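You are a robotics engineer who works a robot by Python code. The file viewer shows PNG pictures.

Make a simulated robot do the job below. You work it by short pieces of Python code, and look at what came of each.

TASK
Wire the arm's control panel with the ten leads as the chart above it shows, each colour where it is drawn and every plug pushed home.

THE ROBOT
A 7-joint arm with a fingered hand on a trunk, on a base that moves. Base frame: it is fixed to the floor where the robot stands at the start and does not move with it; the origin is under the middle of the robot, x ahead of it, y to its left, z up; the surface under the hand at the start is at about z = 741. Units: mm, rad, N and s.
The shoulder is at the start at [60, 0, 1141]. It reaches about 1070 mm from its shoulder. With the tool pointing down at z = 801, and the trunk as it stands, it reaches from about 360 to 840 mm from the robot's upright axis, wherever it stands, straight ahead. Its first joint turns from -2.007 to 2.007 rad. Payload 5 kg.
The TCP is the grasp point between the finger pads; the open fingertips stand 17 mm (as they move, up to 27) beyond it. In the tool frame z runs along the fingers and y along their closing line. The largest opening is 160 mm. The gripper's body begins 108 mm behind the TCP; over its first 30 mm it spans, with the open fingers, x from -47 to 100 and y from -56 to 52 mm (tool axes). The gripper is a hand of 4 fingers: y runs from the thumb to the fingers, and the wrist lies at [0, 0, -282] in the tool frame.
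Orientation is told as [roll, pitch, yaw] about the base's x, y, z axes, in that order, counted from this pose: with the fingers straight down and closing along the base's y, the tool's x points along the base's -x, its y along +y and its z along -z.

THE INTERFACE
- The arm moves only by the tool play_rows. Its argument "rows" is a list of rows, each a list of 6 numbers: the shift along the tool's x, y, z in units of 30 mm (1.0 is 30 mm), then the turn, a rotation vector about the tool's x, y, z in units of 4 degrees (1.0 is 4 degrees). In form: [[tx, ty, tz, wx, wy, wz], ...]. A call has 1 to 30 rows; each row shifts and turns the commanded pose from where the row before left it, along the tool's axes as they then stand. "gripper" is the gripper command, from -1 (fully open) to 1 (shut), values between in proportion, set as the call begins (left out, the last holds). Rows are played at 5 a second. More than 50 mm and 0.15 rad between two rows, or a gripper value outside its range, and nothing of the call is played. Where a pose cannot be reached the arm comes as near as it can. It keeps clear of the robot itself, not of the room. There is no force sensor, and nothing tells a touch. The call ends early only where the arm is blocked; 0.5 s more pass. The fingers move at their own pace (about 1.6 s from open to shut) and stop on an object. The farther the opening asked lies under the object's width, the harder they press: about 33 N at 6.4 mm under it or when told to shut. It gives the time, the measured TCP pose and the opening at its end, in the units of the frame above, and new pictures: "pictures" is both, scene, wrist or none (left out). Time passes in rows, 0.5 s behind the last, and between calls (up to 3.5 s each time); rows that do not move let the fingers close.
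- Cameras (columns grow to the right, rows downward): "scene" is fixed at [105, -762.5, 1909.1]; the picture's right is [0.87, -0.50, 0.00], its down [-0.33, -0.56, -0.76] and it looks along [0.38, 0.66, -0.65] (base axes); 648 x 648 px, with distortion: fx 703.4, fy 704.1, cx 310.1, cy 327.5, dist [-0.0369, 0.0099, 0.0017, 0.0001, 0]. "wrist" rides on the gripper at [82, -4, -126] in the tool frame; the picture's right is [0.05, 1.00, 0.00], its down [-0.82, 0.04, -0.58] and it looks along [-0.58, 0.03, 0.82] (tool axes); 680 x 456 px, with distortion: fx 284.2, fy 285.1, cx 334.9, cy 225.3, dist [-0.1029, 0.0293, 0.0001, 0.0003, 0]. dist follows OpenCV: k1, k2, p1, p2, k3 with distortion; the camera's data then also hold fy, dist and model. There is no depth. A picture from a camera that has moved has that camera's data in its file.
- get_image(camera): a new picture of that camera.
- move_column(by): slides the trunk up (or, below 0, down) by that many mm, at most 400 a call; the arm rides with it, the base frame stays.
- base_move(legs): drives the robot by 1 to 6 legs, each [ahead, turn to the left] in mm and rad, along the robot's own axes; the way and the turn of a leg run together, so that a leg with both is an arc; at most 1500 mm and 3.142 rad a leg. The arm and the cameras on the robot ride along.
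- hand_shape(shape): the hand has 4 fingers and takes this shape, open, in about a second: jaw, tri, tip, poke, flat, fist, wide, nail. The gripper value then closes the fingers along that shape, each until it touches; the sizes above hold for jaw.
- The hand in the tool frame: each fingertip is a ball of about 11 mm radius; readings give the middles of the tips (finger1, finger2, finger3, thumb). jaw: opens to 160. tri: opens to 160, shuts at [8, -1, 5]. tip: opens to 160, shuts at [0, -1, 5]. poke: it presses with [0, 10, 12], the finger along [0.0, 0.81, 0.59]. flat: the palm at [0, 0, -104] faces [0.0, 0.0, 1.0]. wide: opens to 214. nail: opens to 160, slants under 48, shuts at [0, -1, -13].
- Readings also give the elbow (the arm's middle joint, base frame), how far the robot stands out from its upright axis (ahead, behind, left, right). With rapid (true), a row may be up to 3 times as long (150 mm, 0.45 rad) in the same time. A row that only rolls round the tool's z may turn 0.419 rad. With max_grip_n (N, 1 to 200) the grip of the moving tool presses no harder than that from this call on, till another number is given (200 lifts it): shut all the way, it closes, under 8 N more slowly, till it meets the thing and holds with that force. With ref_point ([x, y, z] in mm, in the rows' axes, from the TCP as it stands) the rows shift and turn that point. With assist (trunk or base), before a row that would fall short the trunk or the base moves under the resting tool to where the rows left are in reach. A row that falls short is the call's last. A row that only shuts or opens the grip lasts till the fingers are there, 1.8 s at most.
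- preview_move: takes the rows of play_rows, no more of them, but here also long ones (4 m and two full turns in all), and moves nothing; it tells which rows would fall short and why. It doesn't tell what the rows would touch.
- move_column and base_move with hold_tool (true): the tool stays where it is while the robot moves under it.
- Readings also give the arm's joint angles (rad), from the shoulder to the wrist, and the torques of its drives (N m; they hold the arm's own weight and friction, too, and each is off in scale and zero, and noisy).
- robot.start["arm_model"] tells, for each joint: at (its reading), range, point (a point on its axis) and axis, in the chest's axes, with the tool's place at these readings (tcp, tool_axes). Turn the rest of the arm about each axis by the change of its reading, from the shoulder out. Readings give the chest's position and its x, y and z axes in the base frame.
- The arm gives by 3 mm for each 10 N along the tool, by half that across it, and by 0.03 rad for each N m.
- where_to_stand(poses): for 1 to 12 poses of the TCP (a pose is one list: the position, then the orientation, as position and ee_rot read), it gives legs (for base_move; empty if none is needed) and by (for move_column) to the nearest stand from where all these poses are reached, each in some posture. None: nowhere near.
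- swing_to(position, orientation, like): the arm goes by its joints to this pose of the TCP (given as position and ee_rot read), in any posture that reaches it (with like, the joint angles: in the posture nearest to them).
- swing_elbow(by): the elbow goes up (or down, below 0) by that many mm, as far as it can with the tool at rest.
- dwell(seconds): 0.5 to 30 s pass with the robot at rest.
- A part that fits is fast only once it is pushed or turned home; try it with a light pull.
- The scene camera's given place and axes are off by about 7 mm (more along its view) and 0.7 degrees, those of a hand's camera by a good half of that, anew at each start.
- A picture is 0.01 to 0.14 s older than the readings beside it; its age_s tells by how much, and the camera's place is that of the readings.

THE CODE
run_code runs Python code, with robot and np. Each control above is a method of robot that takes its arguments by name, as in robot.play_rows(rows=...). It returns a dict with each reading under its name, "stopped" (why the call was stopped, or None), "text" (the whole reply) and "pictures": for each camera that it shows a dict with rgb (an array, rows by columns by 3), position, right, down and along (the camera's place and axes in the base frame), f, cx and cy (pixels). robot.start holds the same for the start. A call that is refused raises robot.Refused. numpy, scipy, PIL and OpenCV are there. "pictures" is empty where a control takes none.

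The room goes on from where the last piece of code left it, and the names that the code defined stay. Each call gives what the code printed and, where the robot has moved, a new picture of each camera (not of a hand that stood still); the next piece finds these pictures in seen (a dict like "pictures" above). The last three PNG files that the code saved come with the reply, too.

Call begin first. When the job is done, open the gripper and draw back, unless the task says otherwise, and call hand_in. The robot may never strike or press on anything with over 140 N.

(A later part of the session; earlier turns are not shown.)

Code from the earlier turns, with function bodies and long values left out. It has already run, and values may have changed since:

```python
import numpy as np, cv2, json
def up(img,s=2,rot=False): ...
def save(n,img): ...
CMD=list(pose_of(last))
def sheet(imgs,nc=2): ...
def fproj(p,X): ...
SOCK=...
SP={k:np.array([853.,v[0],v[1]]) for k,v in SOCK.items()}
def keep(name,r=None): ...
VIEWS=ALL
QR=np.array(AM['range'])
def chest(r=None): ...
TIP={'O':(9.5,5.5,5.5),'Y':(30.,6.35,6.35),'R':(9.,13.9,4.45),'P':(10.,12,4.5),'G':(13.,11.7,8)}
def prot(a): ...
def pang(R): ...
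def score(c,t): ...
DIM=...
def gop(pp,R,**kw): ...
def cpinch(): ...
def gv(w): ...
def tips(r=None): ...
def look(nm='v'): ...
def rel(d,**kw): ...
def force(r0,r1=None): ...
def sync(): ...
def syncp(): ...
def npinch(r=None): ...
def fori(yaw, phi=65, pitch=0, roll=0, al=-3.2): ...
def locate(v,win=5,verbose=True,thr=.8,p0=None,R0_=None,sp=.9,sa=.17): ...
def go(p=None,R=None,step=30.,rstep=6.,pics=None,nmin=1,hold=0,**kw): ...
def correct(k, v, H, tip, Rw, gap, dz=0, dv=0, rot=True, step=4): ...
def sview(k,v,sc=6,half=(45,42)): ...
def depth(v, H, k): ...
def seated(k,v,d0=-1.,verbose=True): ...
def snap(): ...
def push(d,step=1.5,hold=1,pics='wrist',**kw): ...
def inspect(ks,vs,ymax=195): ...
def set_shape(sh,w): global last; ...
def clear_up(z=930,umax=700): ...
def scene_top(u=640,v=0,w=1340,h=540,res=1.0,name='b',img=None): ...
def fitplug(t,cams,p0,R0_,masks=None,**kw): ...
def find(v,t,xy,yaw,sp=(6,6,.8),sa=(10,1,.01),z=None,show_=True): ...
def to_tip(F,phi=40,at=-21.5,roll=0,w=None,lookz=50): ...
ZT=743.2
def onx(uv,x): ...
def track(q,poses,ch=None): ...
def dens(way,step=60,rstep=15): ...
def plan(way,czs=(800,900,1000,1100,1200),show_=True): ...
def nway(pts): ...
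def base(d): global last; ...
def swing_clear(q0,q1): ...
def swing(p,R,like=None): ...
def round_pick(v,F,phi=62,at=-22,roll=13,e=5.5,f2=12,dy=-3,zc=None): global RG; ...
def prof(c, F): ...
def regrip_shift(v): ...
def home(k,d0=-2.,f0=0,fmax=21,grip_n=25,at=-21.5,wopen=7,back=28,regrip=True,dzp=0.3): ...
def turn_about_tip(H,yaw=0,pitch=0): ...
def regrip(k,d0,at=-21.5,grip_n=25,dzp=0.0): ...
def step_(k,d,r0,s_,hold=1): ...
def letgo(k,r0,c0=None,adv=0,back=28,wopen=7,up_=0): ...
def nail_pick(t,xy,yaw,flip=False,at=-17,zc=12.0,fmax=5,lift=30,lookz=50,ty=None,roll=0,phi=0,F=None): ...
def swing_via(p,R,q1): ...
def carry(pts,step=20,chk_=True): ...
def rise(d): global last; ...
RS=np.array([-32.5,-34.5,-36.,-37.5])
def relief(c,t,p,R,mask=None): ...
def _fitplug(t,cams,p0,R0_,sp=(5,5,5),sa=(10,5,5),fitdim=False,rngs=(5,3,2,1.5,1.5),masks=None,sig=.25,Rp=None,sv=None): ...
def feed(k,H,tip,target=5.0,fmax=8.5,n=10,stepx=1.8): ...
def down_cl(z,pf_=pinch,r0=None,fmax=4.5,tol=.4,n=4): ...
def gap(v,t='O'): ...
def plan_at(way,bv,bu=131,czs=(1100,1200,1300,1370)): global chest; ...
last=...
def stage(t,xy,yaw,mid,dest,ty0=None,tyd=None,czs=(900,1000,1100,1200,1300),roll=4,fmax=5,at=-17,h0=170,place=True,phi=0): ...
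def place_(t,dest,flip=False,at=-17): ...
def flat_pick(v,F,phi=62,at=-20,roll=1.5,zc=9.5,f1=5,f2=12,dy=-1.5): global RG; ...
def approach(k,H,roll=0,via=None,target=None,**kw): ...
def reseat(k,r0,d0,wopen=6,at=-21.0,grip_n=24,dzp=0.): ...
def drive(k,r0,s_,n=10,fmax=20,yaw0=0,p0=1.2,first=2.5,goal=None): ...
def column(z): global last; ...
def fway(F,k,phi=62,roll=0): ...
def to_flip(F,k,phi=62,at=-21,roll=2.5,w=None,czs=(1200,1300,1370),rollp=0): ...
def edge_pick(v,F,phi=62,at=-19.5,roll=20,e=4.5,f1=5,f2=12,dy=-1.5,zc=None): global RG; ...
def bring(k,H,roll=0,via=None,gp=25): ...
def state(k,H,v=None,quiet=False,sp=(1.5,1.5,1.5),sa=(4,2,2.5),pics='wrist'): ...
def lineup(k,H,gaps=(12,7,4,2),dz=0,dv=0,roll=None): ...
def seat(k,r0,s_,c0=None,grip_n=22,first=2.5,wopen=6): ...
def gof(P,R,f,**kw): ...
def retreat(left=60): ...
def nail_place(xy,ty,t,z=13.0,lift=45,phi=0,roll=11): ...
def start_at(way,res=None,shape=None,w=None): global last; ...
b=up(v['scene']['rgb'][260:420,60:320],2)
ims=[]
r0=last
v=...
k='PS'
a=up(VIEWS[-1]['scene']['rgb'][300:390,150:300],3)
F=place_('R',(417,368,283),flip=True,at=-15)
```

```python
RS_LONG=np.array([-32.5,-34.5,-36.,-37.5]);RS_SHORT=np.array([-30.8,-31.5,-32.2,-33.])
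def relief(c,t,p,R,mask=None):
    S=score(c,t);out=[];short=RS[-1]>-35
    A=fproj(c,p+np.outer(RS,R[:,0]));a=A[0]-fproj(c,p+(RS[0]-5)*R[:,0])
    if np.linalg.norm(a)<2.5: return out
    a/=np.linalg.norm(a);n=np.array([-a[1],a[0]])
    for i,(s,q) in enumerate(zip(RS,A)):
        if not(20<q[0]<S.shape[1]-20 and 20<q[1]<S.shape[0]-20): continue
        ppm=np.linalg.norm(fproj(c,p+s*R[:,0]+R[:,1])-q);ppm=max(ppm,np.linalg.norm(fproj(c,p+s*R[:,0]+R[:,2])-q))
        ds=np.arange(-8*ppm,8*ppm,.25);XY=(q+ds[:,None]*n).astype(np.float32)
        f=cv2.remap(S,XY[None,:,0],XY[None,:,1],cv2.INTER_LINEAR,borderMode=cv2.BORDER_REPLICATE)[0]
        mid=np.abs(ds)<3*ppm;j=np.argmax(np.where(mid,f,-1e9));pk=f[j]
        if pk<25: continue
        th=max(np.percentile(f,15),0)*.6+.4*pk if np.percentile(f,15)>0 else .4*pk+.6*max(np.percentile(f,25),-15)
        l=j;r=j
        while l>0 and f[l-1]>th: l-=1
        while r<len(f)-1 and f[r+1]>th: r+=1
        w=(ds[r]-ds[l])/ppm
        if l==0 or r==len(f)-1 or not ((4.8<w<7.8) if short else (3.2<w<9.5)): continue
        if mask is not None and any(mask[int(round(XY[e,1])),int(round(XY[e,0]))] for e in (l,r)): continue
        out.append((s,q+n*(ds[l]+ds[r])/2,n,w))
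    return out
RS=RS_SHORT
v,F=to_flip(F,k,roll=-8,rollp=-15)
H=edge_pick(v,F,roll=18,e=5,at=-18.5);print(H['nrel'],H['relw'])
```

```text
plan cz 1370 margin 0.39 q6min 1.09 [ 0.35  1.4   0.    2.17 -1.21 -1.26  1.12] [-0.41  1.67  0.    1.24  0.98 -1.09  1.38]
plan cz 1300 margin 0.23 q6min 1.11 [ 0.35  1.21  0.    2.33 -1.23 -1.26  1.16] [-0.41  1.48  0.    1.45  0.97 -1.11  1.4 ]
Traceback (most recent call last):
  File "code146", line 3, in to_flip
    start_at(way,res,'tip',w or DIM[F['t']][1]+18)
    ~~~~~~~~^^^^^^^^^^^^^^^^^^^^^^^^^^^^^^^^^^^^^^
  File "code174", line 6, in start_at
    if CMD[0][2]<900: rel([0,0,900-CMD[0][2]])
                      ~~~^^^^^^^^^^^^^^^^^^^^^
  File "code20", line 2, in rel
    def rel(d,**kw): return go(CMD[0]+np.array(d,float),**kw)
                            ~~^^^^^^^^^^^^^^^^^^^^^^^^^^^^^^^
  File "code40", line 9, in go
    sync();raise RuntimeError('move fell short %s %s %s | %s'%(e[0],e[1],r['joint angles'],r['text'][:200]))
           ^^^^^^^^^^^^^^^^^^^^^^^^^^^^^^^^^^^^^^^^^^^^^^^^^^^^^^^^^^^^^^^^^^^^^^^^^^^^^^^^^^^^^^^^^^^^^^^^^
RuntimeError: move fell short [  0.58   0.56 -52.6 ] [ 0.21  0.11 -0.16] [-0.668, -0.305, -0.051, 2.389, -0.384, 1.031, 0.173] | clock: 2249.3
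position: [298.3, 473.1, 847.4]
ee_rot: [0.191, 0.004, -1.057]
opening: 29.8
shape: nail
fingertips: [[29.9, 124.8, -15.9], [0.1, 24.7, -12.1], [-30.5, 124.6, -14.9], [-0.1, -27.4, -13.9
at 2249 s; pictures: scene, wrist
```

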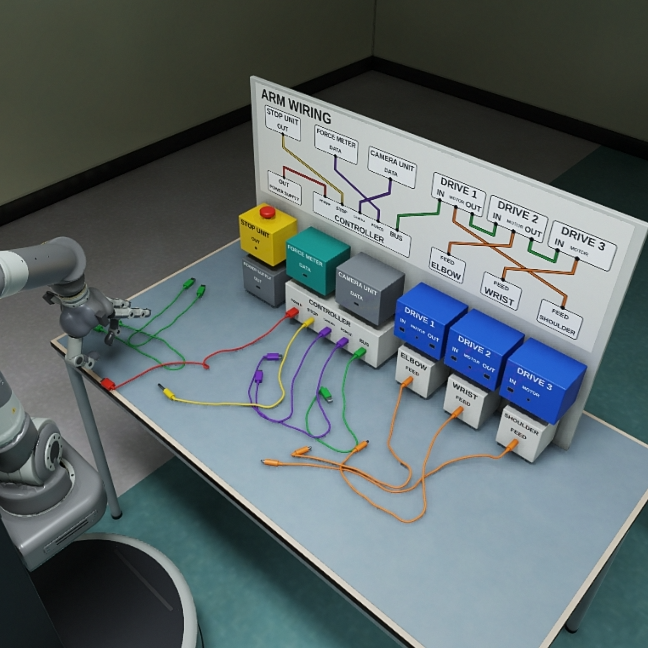

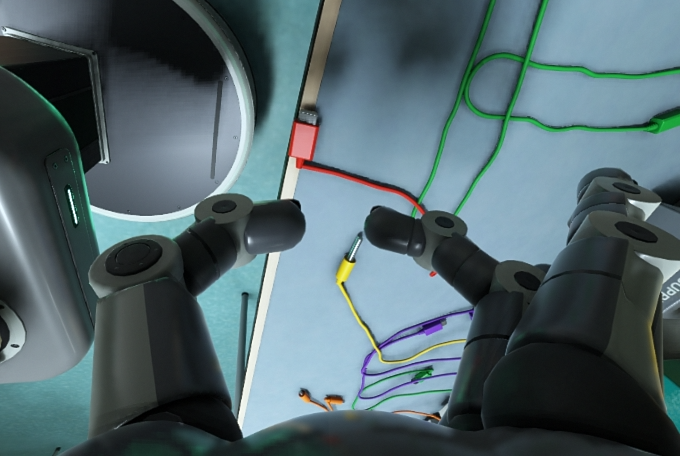

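```python
def start_at(way,res=None,shape=None,w=None):
    global last
    res=res or plan(way)
    if not res or res[0][3]<.03: raise RuntimeError('no plan')
    r=res[0]
    if CMD[0][2]<900:
        d=900-CMD[0][2]
        if last['chest position'][2]+d<1375: last=robot.move_column(by=float(d));sync()
        else: rel([0,0,d])
    cz=last['chest position'][2]
    if shape: set_shape(shape,w)
    if r[1]>cz+30:
        d=min(r[1]-cz,max(0,1080-CMD[0][2]))
        if d>5: last=robot.move_column(by=float(d));sync()
        if np.linalg.norm((CMD[0]-chest()[0])[:2])<440:
            a=(CMD[0]-chest()[0]);a[2]=0;rel(a*(460/np.linalg.norm(a)-1))
        column(r[1])
    elif cz<r[1]+150 and cz<1200: last=robot.move_column(by=float(min(1375,r[1]+150)-cz));sync()
    dz=last['chest position'][2]-r[1]
    swing_via(way[0][0]+[0,0,dz],way[0][1],r[2])
    while abs(dz)>12:
        last=robot.move_column(by=float(-min(dz,390)));sync();dz=last['chest position'][2]-r[1]
    go(way[0][0],way[0][1]);print('swing',last['joint angles'],'chest',last['chest position'][2])
v,F=to_flip(F,k,roll=-8,rollp=-15)
H=edge_pick(v,F,roll=18,e=5,at=-18.5);print(H['nrel'],H['relw'])
```

```text
plan cz 1370 margin 0.39 q6min 1.09 [ 0.35  1.4   0.    2.17 -1.21 -1.26  1.12] [-0.41  1.67  0.    1.24  0.98 -1.09  1.38]
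plan cz 1300 margin 0.23 q6min 1.11 [ 0.35  1.21  0.    2.33 -1.23 -1.26  1.16] [-0.41  1.48  0.    1.45  0.97 -1.11  1.4 ]
swing [0.379, 1.393, 0.019, 2.178, -1.234, -1.225, 1.103] chest 1367.5
R p [412.46 386.58 747.08] ang [93.29  1.13 -0.  ] dim [27.9 19.8 11.2  2.3] n 127 120 mad 0.24 sd [0.11 0.28 0.45 0.28 0.91 0.01]
edge 405.8 e0 7.8 shift -2.8
down 4.8/4.5 [-0.12 -0.1   0.28] [80.48 13.97 27.98 -4.38] off [-0.36 -1.27]
shut 20.0 5.0 [0.14 0.05 1.1 ] gap 18.3
up 19.0 gap 17.2
in hand: front [19.68 -1.16 -0.55] ang [  0.51   1.66 -13.86] n 99 98 mad 0.13 sd [0.35 0.11 0.35 0.44 1.63 0.97]
[(-13.5, 95), (-13.7, 98), (-14.5, 95), (-13.3, 95), (-13.9, 98), (-14.5, 97)]
4 [np.float64(6.6), np.float64(6.5), np.float64(6.4), np.float64(6.2)]
at 2278 s; pictures: scene, wrist, a.png
```

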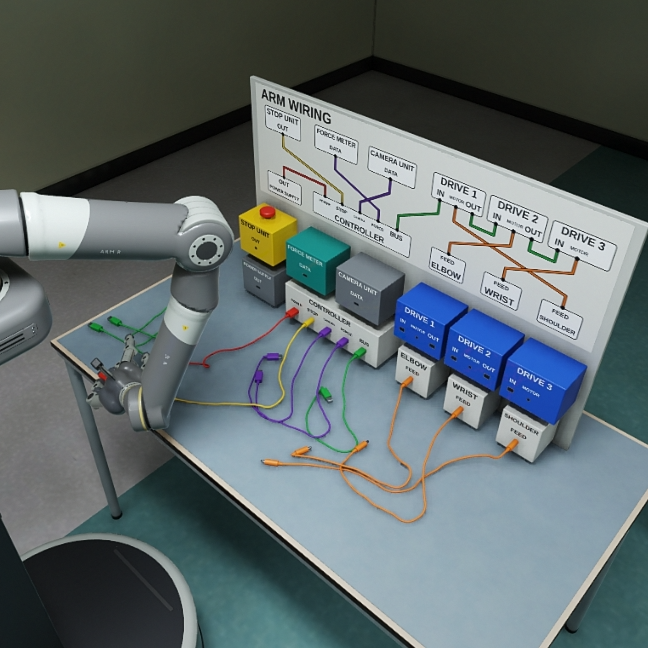

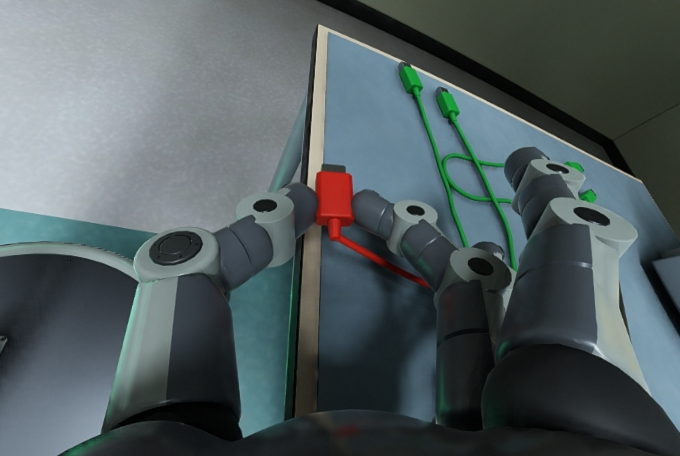

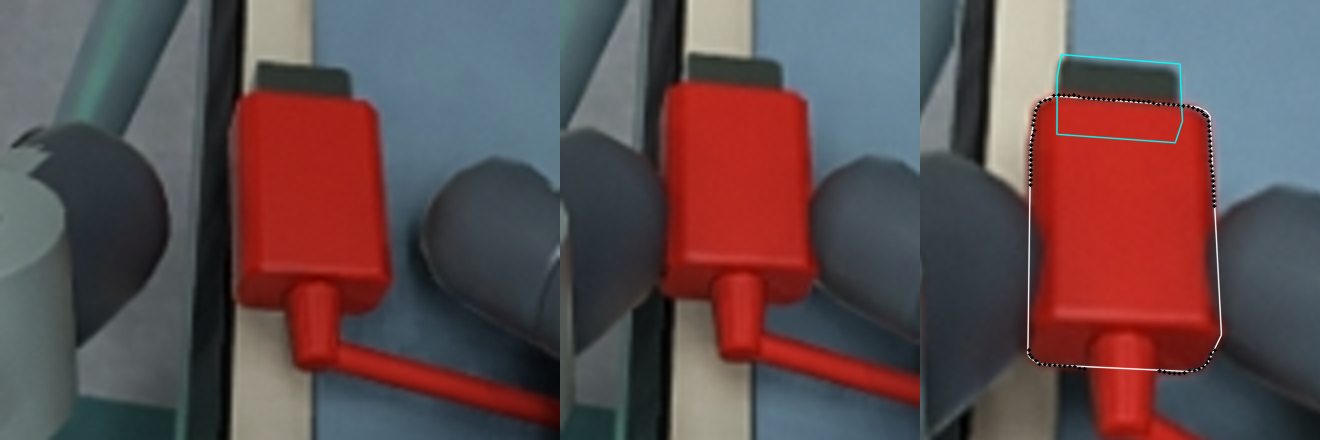

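```python
v0,dp=approach(k,H,fmax=9,target=4.5)
```

```text
q [0.358, 1.925, 0.822, 1.506, 0.391, -1.452, 0.949] chest 1369.7 gaps [17.2 17.3 17.2]
tip [-25.14   1.43   0.28] ang [0.33 0.26 0.63] | hand [19.95 -1.36 -0.59] [  1.18   2.   -13.23] inl 89 4 marks 7
tip [-4.75  0.23 -0.21] ang [-0.14  0.35  0.08] | hand [19.87 -1.31 -0.35] [  1.24   2.68 -13.77] inl 89 4 marks 6
tip [-1.83 -0.51  0.11] ang [-0.07  0.38 -0.  ] | hand [19.9  -1.32 -0.33] [  1.27   2.85 -13.89] inl 88 4 marks 4
f1clear 8.5 hand [-0.71 -2.73 13.8 ] gap 17.3
F, Fv, depth, v, z, yaw, pitch, open, f1clear
[[  0.2  -0.2  -0.4  -0.6   0.2  -0.2   0.8  19.2   7.7]
 [ -3.2  -1.    0.8  -0.1  -0.2   0.1   0.4  19.2   6.2]
 [ -5.3  -1.4   1.9   0.    0.2  -0.2   1.1  19.2   4.6]
 [ -4.1  -0.8   2.4  -0.2   0.1  -0.8   0.7  19.2   4.2]
 [ -5.2  -0.5   3.2  -0.2   0.1  -0.5   0.5  19.2   2.8]
 [ -8.9  -1.1   4.3  -0.2   0.2  -0.2   0.4  19.1   1.7]
 [-10.4  -1.5   4.6  -0.3   0.1  -0.5   0.6  19.2   1.2]]
at 2296 s; pictures: scene, wrist, a.png, b.png
```

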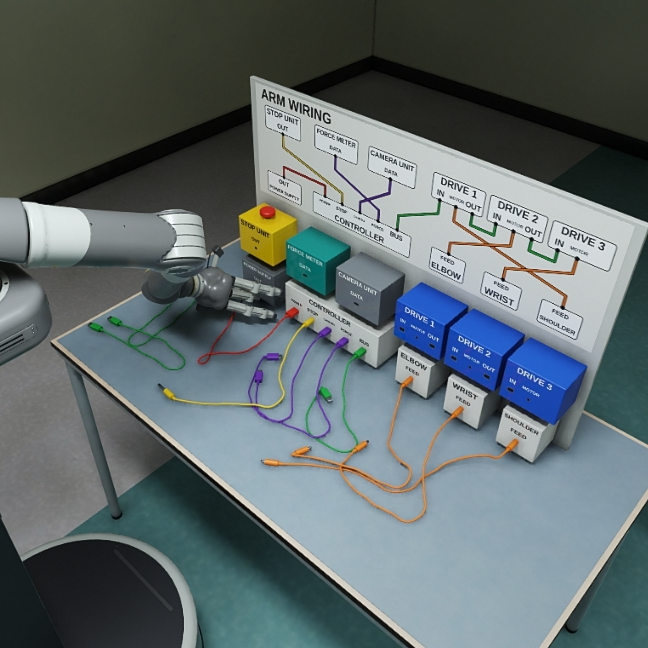

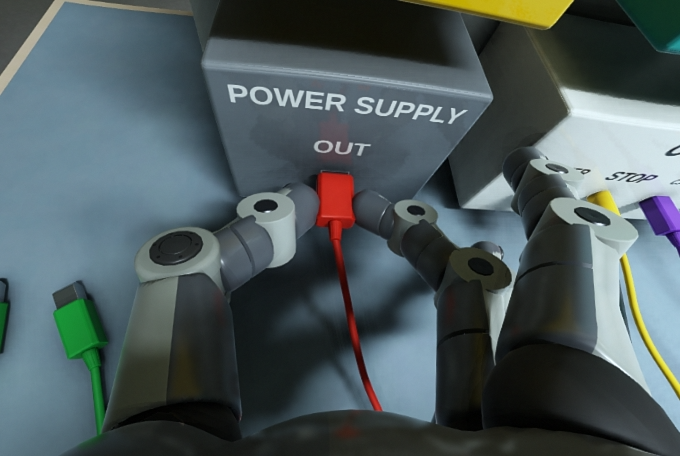

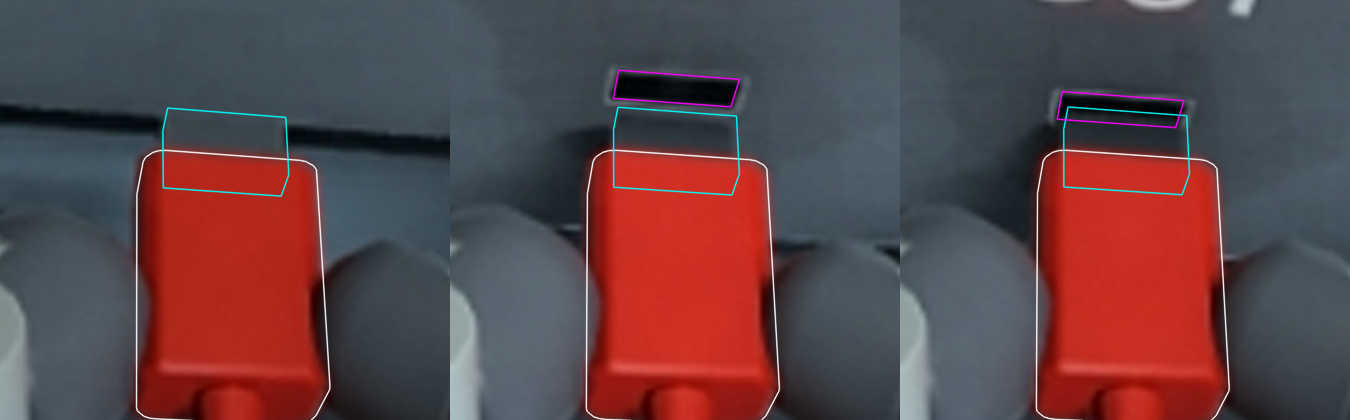

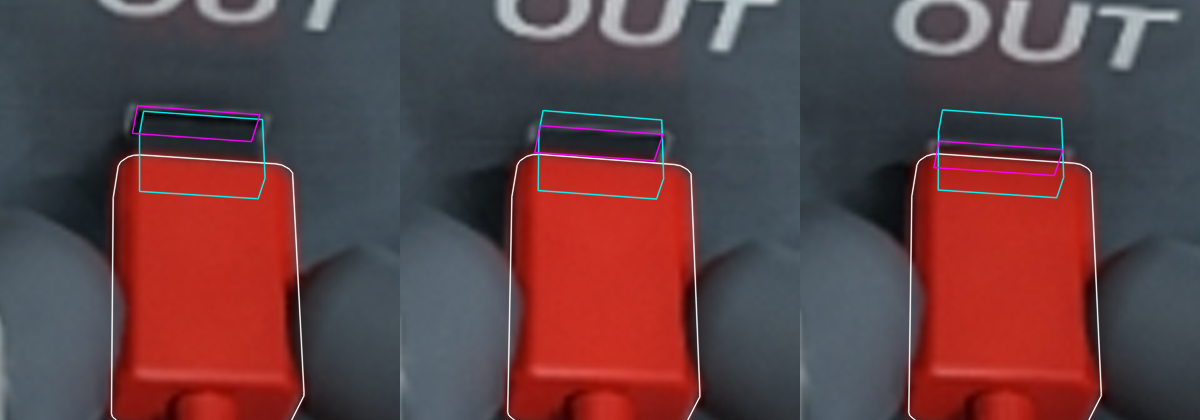

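```python
def reseat(k,r0,d0,wopen=6,at=-21.5,grip_n=24,dzp=0.,R=None):
    t=SOCK[k][2];f=-force(r0)[0]
    if f>2: push(-(f-1.5)/1.5,step=3,pics=None)
    push(0,hold=3,pics=None,gripper=gv(DIM[t][1]+wopen),max_grip_n=200)
    if R is not None: gop(cpinch()+[-1.5,0,0],R,step=3,rstep=2,hold=1)
    v=snap();F=seated(k,v,d0=d0,verbose=False)
    if F['inl']<40 or abs(pang(F['R'])[:2]).max()>10: save('c',sview(k,v,5));raise RuntimeError('not in socket?')
    r1,F=regrip(k,(F['p']-SP[k])[0],at=at,grip_n=grip_n,dzp=dzp);c0=CMD[0].copy()
    v,f,s_=drive(k,r1,(F['p']-SP[k])[0],first=6,n=14)
    print('f1clear %.1f gap %.1f'%(SP[k][0]-tips()[0,0]-11,gap(v,t)))
    if s_>-.9 and v['H']['inl']>25: letgo(k,r1,c0,wopen=wopen)
    else: save('c',sview(k,v,6));print('NOT HOME')
    return r1,c0
r1,c0=reseat(k,v0['r'],dp-TIP['R'][0],R=fori(-4,63,roll=-3),dzp=.5)
retreat(70);v=look();locate(v);scene_top(640,130,1000,540,1.1,'b');
```

```text
PS seat [-3.16 -0.64 -0.15] ang [ 0.89  1.04 -0.9 ] inl 153 marks 5 | pinch [-24.8    0.77   2.07]
F(3) seat yaw pitch pinch inl
[[ -7.4  -0.3  -0.4  -3.7   4.4   0.3 -22.5  84. ]
 [ -9.5  -2.2   1.7  -1.5   3.2   0.8 -20.   83. ]
 [-11.   -4.    2.2   0.4   1.6   1.2 -18.   83. ]
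 [-16.1  -5.5   1.6   0.4   0.6   1.1 -17.   84. ]
 [-20.3  -5.2   2.2   0.4   0.7   1.8 -15.6  85. ]]
f1clear 7.9 gap 15.9
eased [-1.93  3.01 -0.57]
PS seat [ 0.53 -0.21 -0.09] ang [ 1.36  1.92 -0.09] inl 105 marks 4 | pinch [-21.55   0.28  -0.06]
loc n 8 res 0.03/0.17 dp [-0.5  -0.08 -0.64] dR [-0.09  0.06  0.02] sd [0.39 0.13 0.45]
at 2317 s; pictures: scene, wrist, c.png, b.png
```

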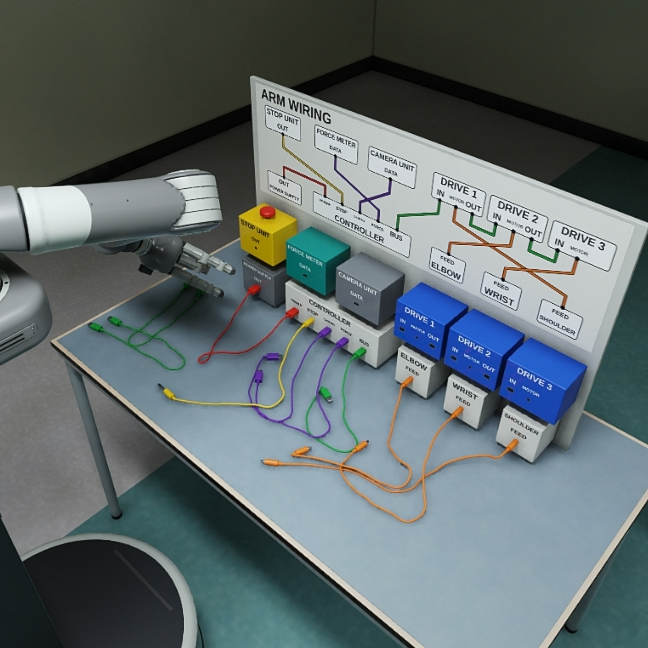

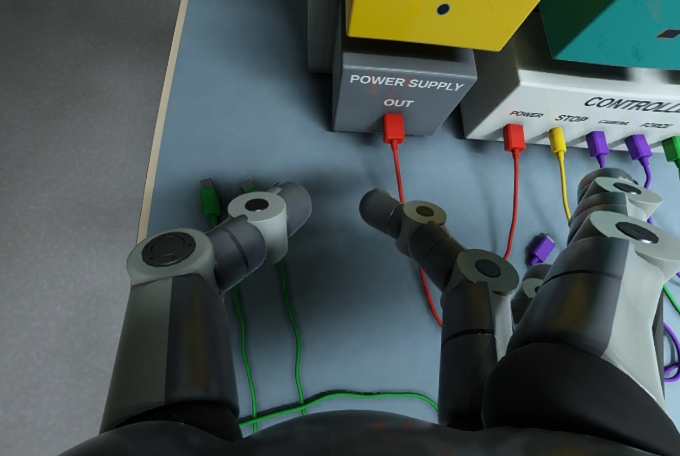

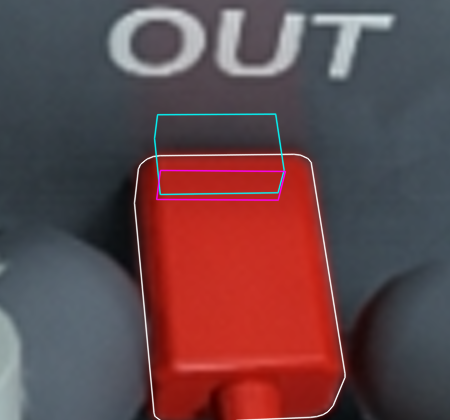

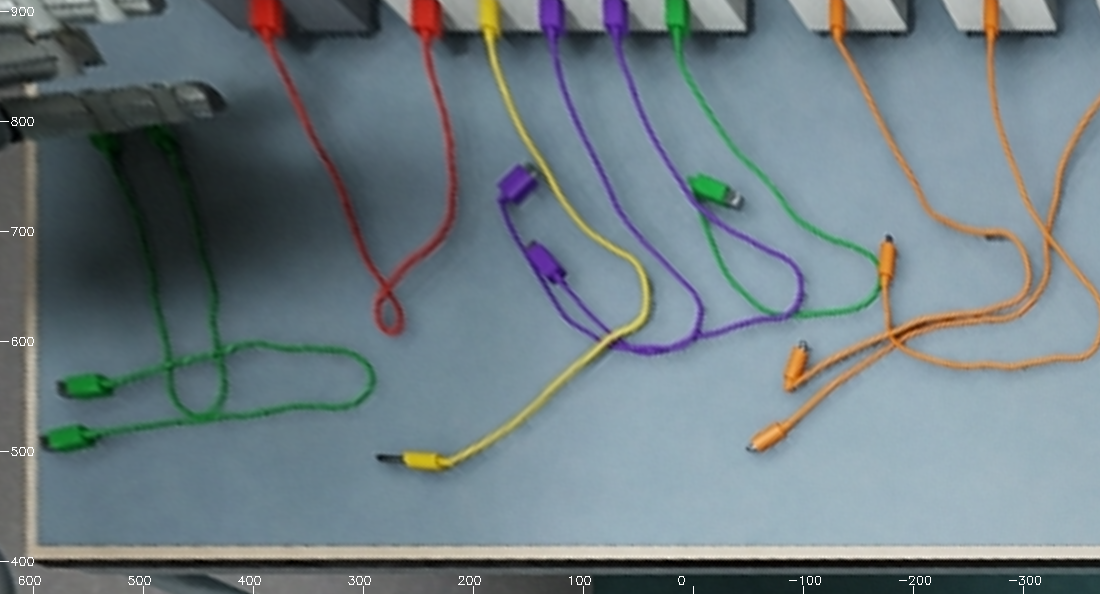

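```python
RS=RS_LONG;vs=[]
for vv in (230,120,30,-40):
    gop([805,vv,848],fori(0,58),step=20,hold=2,pics='wrist');v=keep('i');locate(v,verbose=False);vs.append(v)
out,ims=inspect(['PS','CPOW','CSTOP','CCAM','CFORCE','CBUS','ELB'],vs);save('a',sheet(ims[:16],4) if len(ims)%4==0 else sheet(ims[:len(ims)//4*4],4))
```

```text
PS seat [0.28 0.06 0.01] ang [-0.08  1.91 -0.69] views 1 inl 114 / 114 sd 0.26
CPOW seat [-0.82 -0.16  0.13] ang [-2.57  1.26 -2.87] views 3 inl 326 / 340 sd 0.07
CSTOP seat [-0.42 -0.03 -0.11] ang [ 1.14 -1.45 -1.01] views 3 inl 244 / 256 sd 0.09
CCAM seat [-0.31 -0.01  0.27] ang [ 0.57 -0.78 -1.1 ] views 3 inl 279 / 320 sd 0.08
CFORCE seat [-1.21 -0.22  0.26] ang [ 5.16 -5.4   1.19] views 3 inl 284 / 303 sd 0.08
CBUS seat [-0.25 -0.18  0.2 ] ang [ 0.16 -2.69  0.8 ] views 2 inl 128 / 154 sd 0.18
ELB not seen
at 2325 s; pictures: scene, wrist, a.png
```

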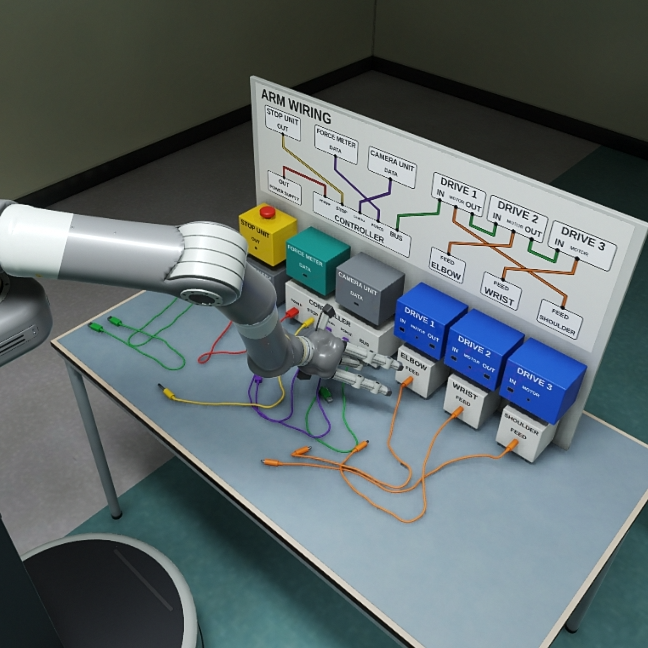

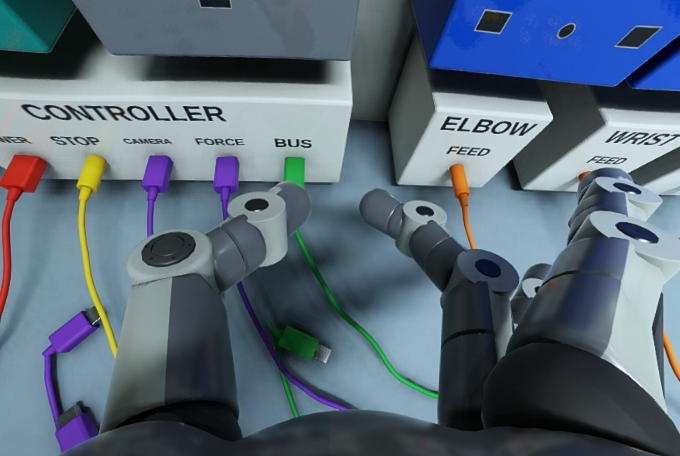

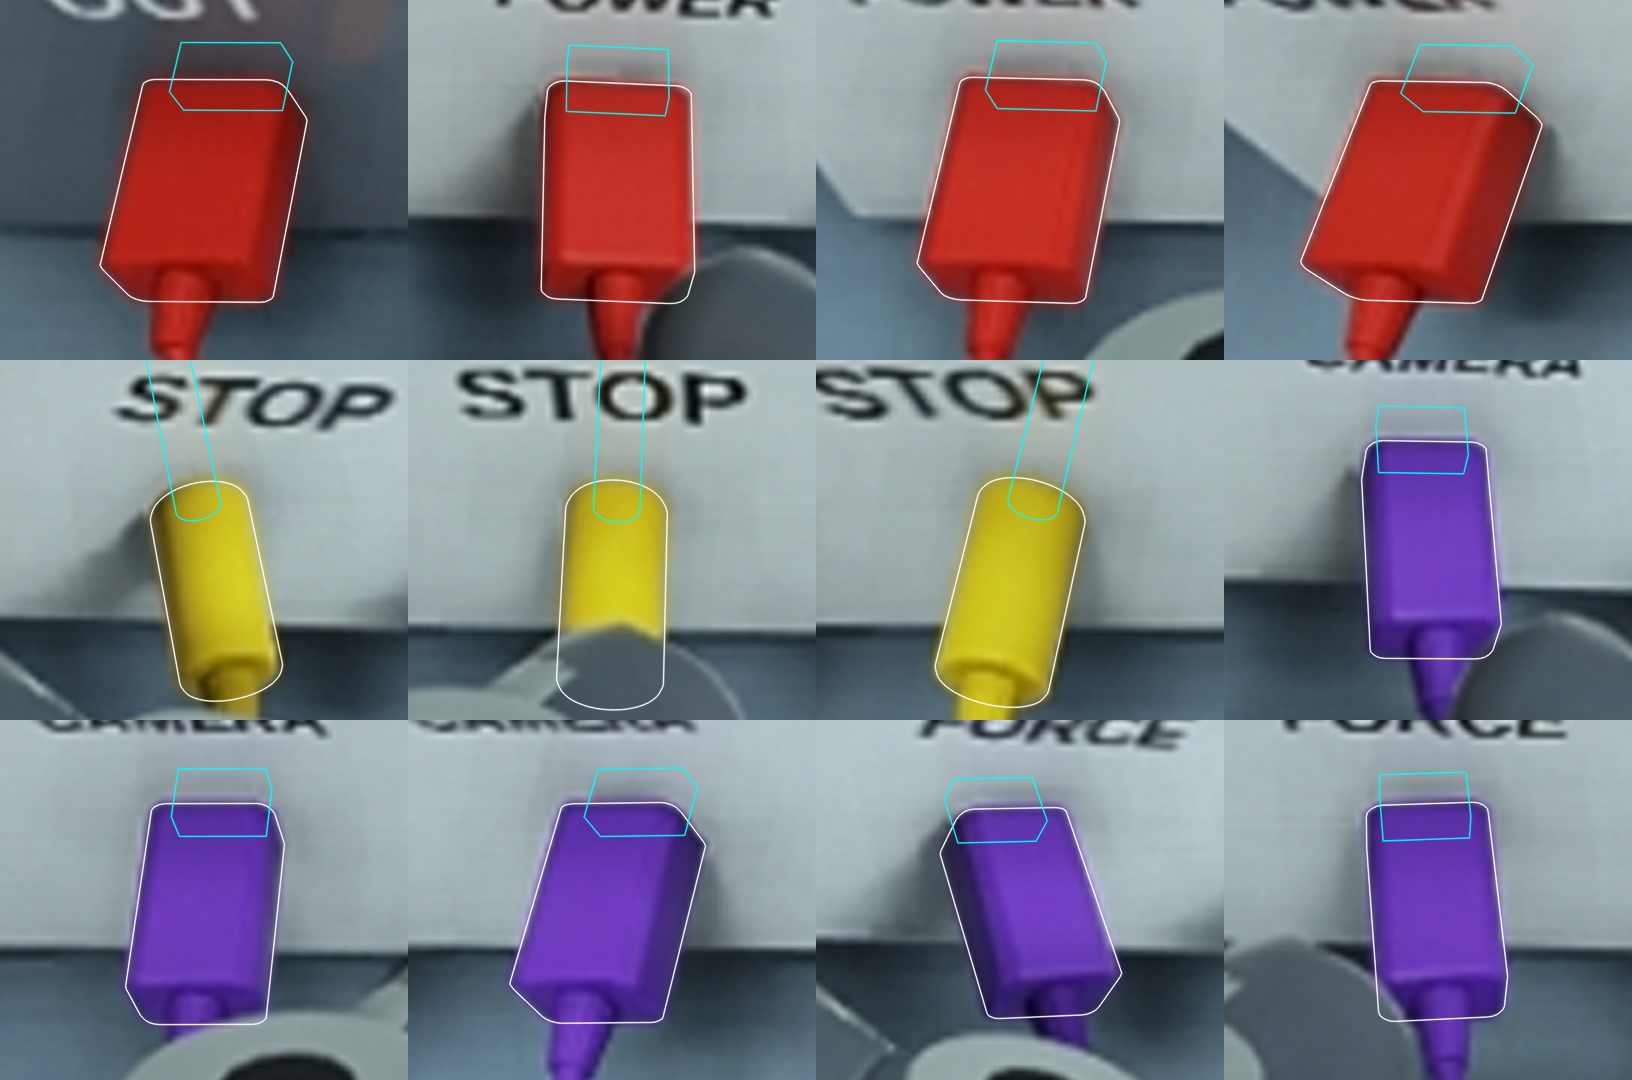

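```python
def repush(k,d0=-.8,R=None,left=30,up_=45):
    t=SOCK[k][2];R=fori(-3,63,roll=-3) if R is None else R
    set_shape('tip',DIM[t][1]+8)
    gop(SP[k]+[-62,0,up_],R,step=18);gop(SP[k]+[-48,0,4],R,step=10,hold=1)
    r1,F=regrip(k,d0,at=-21.5,grip_n=22,dzp=.5);c0=CMD[0].copy()
    v,f,s_=drive(k,r1,min(0,(F['p']-SP[k])[0]),first=7,n=12,p0=.8)
    print('f1clear %.1f'%(SP[k][0]-tips()[0,0]-11));letgo(k,r1,c0,wopen=6)
    rel([-20,left,5],step=10);rel([0,0,up_],step=12)
repush('CFORCE',-1.2,left=20)
repush('CPOW',-.8,left=60)
```

```text
CFORCE seat [ 0.28 -0.72 -0.15] ang [ 5.15 -0.46 -1.09] inl 100 marks 10 | pinch [-48.87  -0.28   4.81]
F(3) seat yaw pitch pinch inl
[[ -8.8   0.8  -0.5  -0.1   4.7   0.4 -19.8  67. ]
 [-10.6  -1.   -4.    0.5   0.6   1.4 -18.4  70. ]
 [-18.1  -0.6  -0.5   0.3   0.3   0.2 -17.7  75. ]
 [-21.4  -0.   -0.9   0.4   0.3   1.3 -16.5  75. ]]
f1clear 2.1
eased [-3.93  2.15 -2.3 ]
CFORCE seat [ 0.38 -0.44 -0.06] ang [ 0.27  0.95 -1.26] inl 146 marks 7 | pinch [-20.64  -1.25   0.53]
CPOW seat [-0.39 -0.12 -0.05] ang [-2.22  3.07 -0.32] inl 141 marks 11 | pinch [-48.03  -0.87   3.2 ]
F(3) seat yaw pitch pinch inl
[[ -9.5  -1.4   1.2  -0.2   0.5   1.1 -19.5  86. ]
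 [-16.8  -2.9   3.    0.1   0.3   1.3 -18.7  85. ]
 [-21.3  -3.3   4.1   0.3   0.4   1.7 -18.   88. ]]
f1clear 5.1
eased [-3.51  0.32  2.08]
CPOW seat [ 0.41 -0.55 -0.14] ang [ 0.52  3.59 -1.69] inl 155 marks 8 | pinch [-23.89   1.15   0.59]
at 2365 s; pictures: scene, wrist, c.png
```

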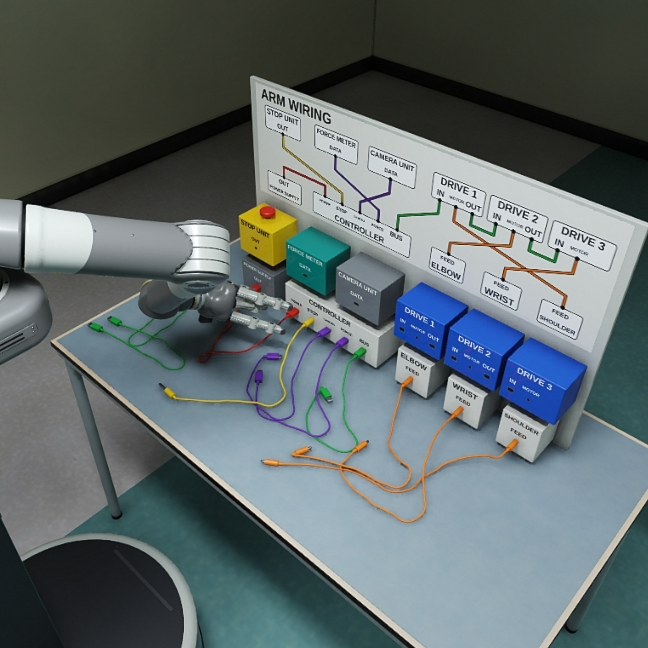

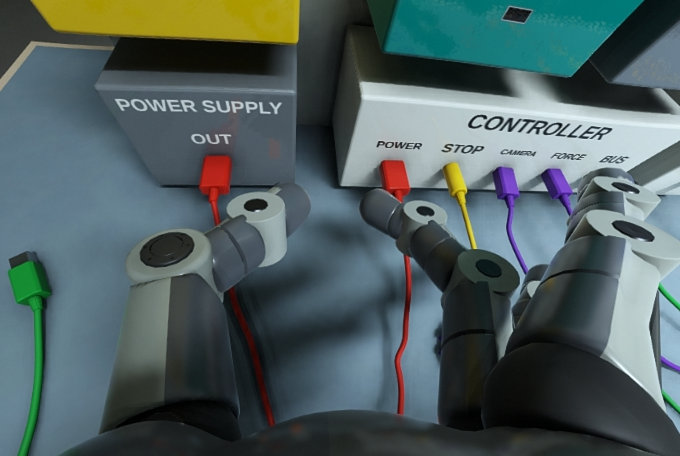

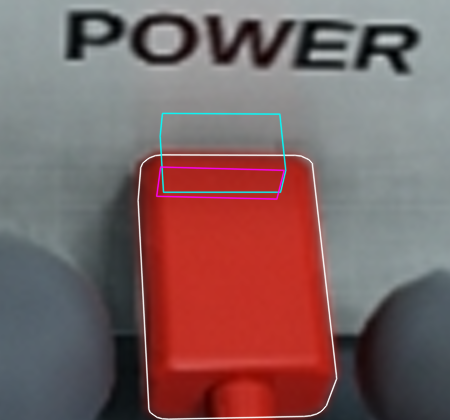

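```python
rel([-20,40,10],step=12);go(np.array([720,300,930.]),fori(0,45),step=20)
RS=RS_SHORT;k='STOP'
F=stage('Y',(491,254),88,[(500,200,70,40),(480,80,80,-50),(435,10,45,-95)],(420,-10,-98),czs=(900,950,1000),roll=4,fmax=7,at=-15,place=False)
F=place_('Y',(420,-10,-98),at=-15);scene_top(640,100,760,540,1.1,'c');
```

```text
plan cz 900 margin -0.05 q6min 0.87 [-0.13 -0.16 -0.    2.1  -2.74 -1.42  0.56] [ 0.61  0.   -0.    2.33 -2.89 -0.94  2.91]
plan cz 950 margin -0.10 q6min 0.70 [-0.13 -0.11 -0.    2.19 -2.8  -1.25  0.5 ] [ 0.61  0.11 -0.    2.38 -2.94 -0.77  2.86]
Traceback (most recent call last):
  File "code186", line 3, in <module>
    F=stage('Y',(491,254),88,[(500,200,70,40),(480,80,80,-50),(435,10,45,-95)],(420,-10,-98),czs=(900,950,1000),roll=4,fmax=7,at=-15,place=False)
  File "code131", line 5, in stage
    start_at(way,res,'nail',DIM[t][1]+12)
    ~~~~~~~~^^^^^^^^^^^^^^^^^^^^^^^^^^^^^
  File "code181", line 4, in start_at
    if not res or res[0][3]<.03: raise RuntimeError('no plan')
                                 ^^^^^^^^^^^^^^^^^^^^^^^^^^^^^
RuntimeError: no plan
at 2368 s; pictures: scene, wrist
```

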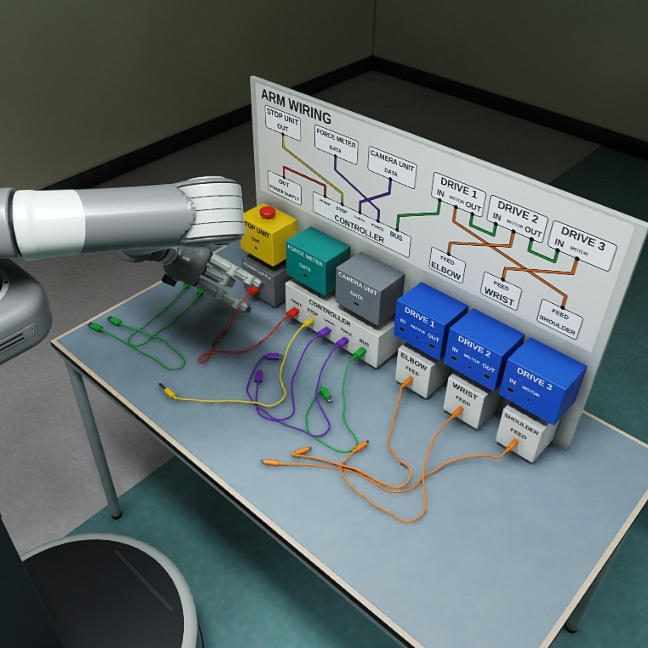

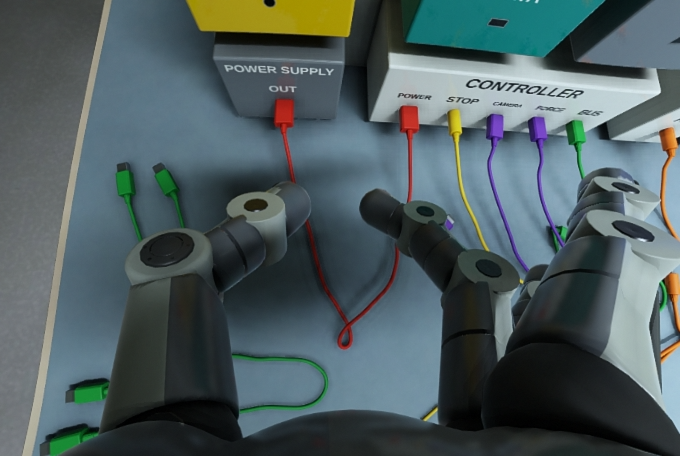

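```python
import inspect as _insp
r=robot.get_image(camera='scene');img=r['pictures']['scene']['rgb']
scene_top(640,0,1340,540,1.2,'b',img)
save('a',cv2.resize(img,None,fx=1.6,fy=1.6,interpolation=cv2.INTER_CUBIC))
print(last['joint angles'],QR, chest()[0])
```

```text
[0.637, 1.585, 0.939, 2.049, 0.778, -1.422, 0.768] [[-1.95  1.95]
 [-0.31  2.71]
 [-2.57  2.57]
 [ 0.03  2.57]
 [-2.86  2.86]
 [-2.86  2.86]
 [-3.    3.  ]] [  74.19  195.35 1370.4 ]
at 2368 s; pictures: b.png, a.png
```

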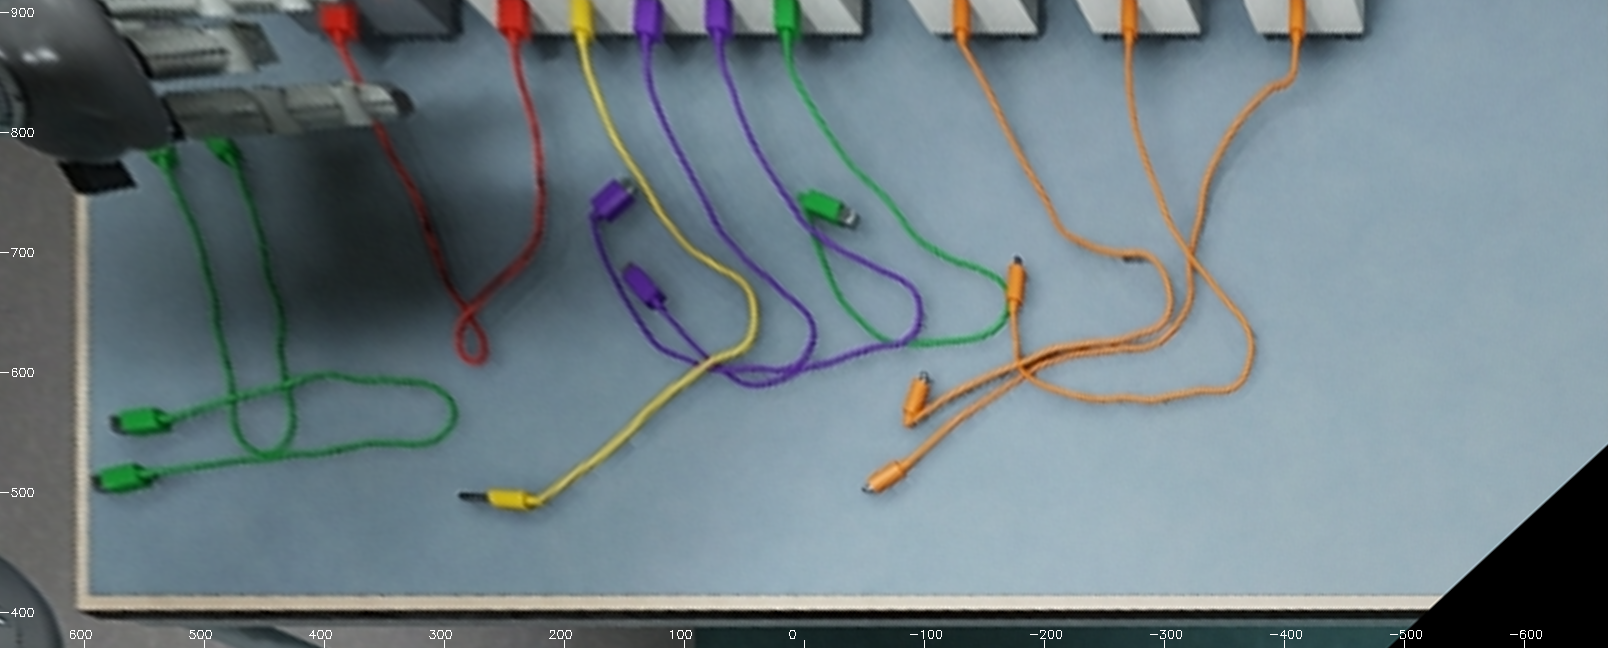

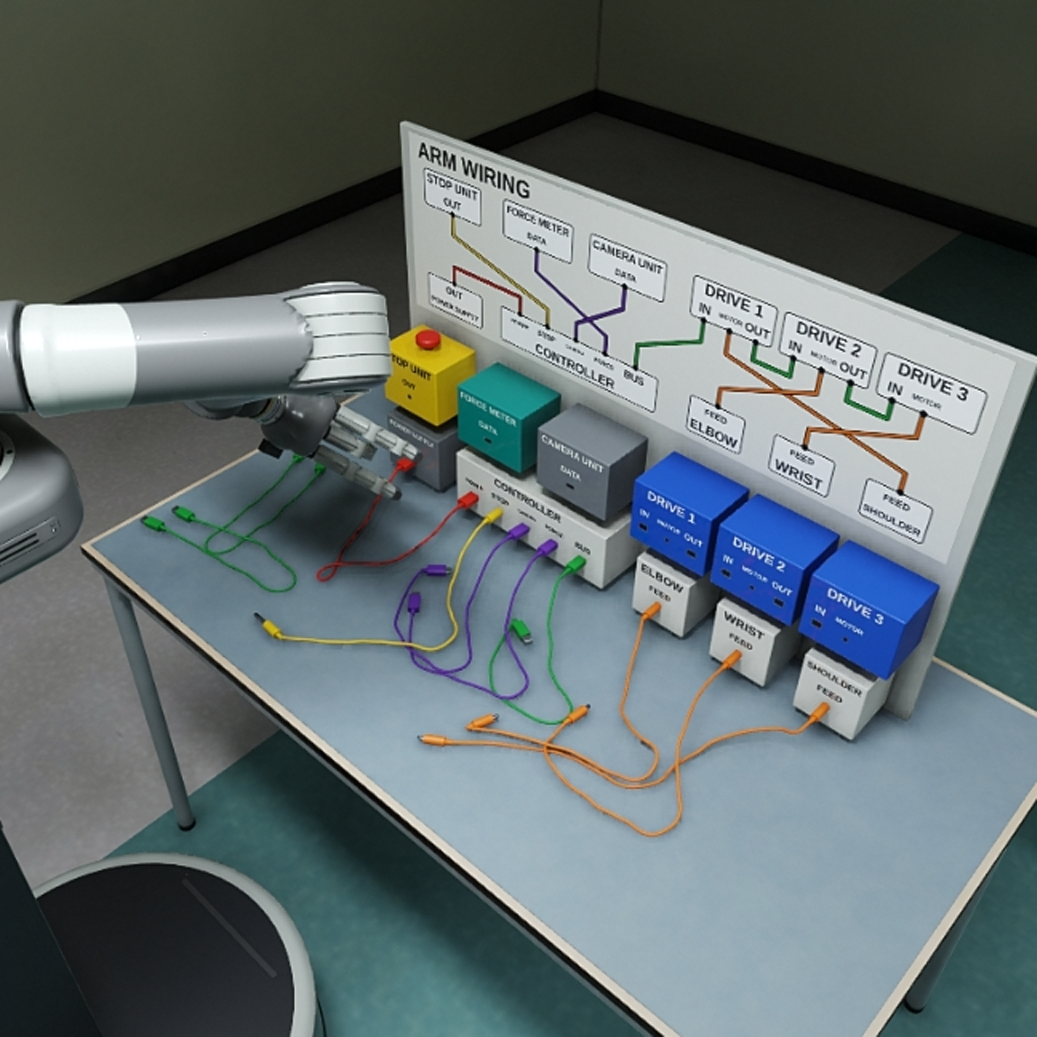

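```python
def fakeF(u,v,yaw,t='Y'):
    R=prot([yaw,0,0]);return dict(p=np.array([u,v,ZT+6])+19*R[:,0],R=R,t=t)
for bu,bv in ((76,196),(20,196),(20,100),(20,0)):
    for vv in (180,240,300):
        w1=nway([(491,237,170,268),(491,237,12,268),(470,vv,60,274),(419,vv,32,278)])
        a=plan_at(w1,bv,bu,czs=(900,1100,1300))
        b=plan_at(fway(fakeF(419,vv,98),'STOP',62,-15),bv,bu,czs=(1200,1370))
        print(bu,bv,vv,a,b)
```

```text
76 196 180 [(900, 0.06), (1300, 0.23)] [(1370, 0.33), (1200, 0.02)]
76 196 240 [(900, 0.07), (1300, 0.23)] [(1370, 0.32), (1200, 0.02)]
76 196 300 [(900, 0.11), (1300, 0.23)] [(1370, 0.33), (1200, 0.01)]
20 196 180 [(900, 0.2), (1300, 0.37)] [(1370, 0.44), (1200, 0.16)]
20 196 240 [(900, 0.21), (1300, 0.38)] [(1370, 0.44), (1200, 0.16)]
20 196 300 [(900, 0.24), (1300, 0.39)] [(1370, 0.44), (1200, 0.15)]
20 100 180 [(900, 0.23), (1300, 0.39)] [(1370, 0.44), (1200, 0.15)]
20 100 240 [(900, 0.28), (1300, 0.44)] [(1370, 0.44), (1200, 0.16)]
20 100 300 [(900, 0.35), (1100, 0.29)] [(1370, 0.45), (1200, 0.16)]
20 0 180 [(900, 0.33), (1300, 0.48)] [(1370, 0.48), (1200, 0.17)]
20 0 240 [(900, 0.42), (1100, 0.35)] [(1370, 0.5), (1200, 0.19)]
20 0 300 [(900, 0.45), (1100, 0.47)] [(1370, 0.53), (1200, 0.21)]
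at 2368 s; pictures: none, as the robot has not moved
```

```python
base(-55)
k='STOP';RS=RS_SHORT
F=stage('Y',(491,254),88,[(470,250,55,274)],(419,255,278),ty0=268,czs=(900,1000,1100),fmax=7)
```

```text
base [  20.83  195.91 1370.1 ] [-32.6, 190.8, 0.287] None
plan cz 900 margin 0.21 q6min 0.92 [-0.11 -0.02 -0.    1.96 -0.41  1.42 -0.27] [-0.18 -0.02  0.    2.35 -0.25  0.94 -0.21]
plan cz 1000 margin 0.14 q6min 0.58 [-0.11  0.08 -0.    2.12 -0.3   1.1  -0.16] [-0.18  0.21  0.    2.43 -0.15  0.58 -0.11]
swing [0.009, -0.017, 0.112, 1.965, -0.398, 1.417, -0.269] chest 902.4
Y p [492.98 255.34 748.57] ang [86.51  0.56 -0.  ] dim [28.  13.8 13.8  0.8] n 111 110 mad 0.23 sd [0.07 0.25 0.54 0.22 0.84 0.01]
down 12.7 [ 0.56  0.43 -0.49] tips [23.08 13.36 22.69 12.05]
shut 7.0
up 7.0
margin 0.22 q6 0.93
carried [-0.028, -0.007, 0.143, 2.347, -0.239, 0.942, -0.227] 7.0
Y p [419.43 272.   748.75] ang [97.79  0.63 -0.  ] dim [28.  13.8 13.8  0.8] n 89 88 mad 0.26 sd [0.19 0.31 0.62 0.32 0.88 0.01]
e0 16.5
at 2404 s; pictures: scene, wrist, a.png, b.png
```

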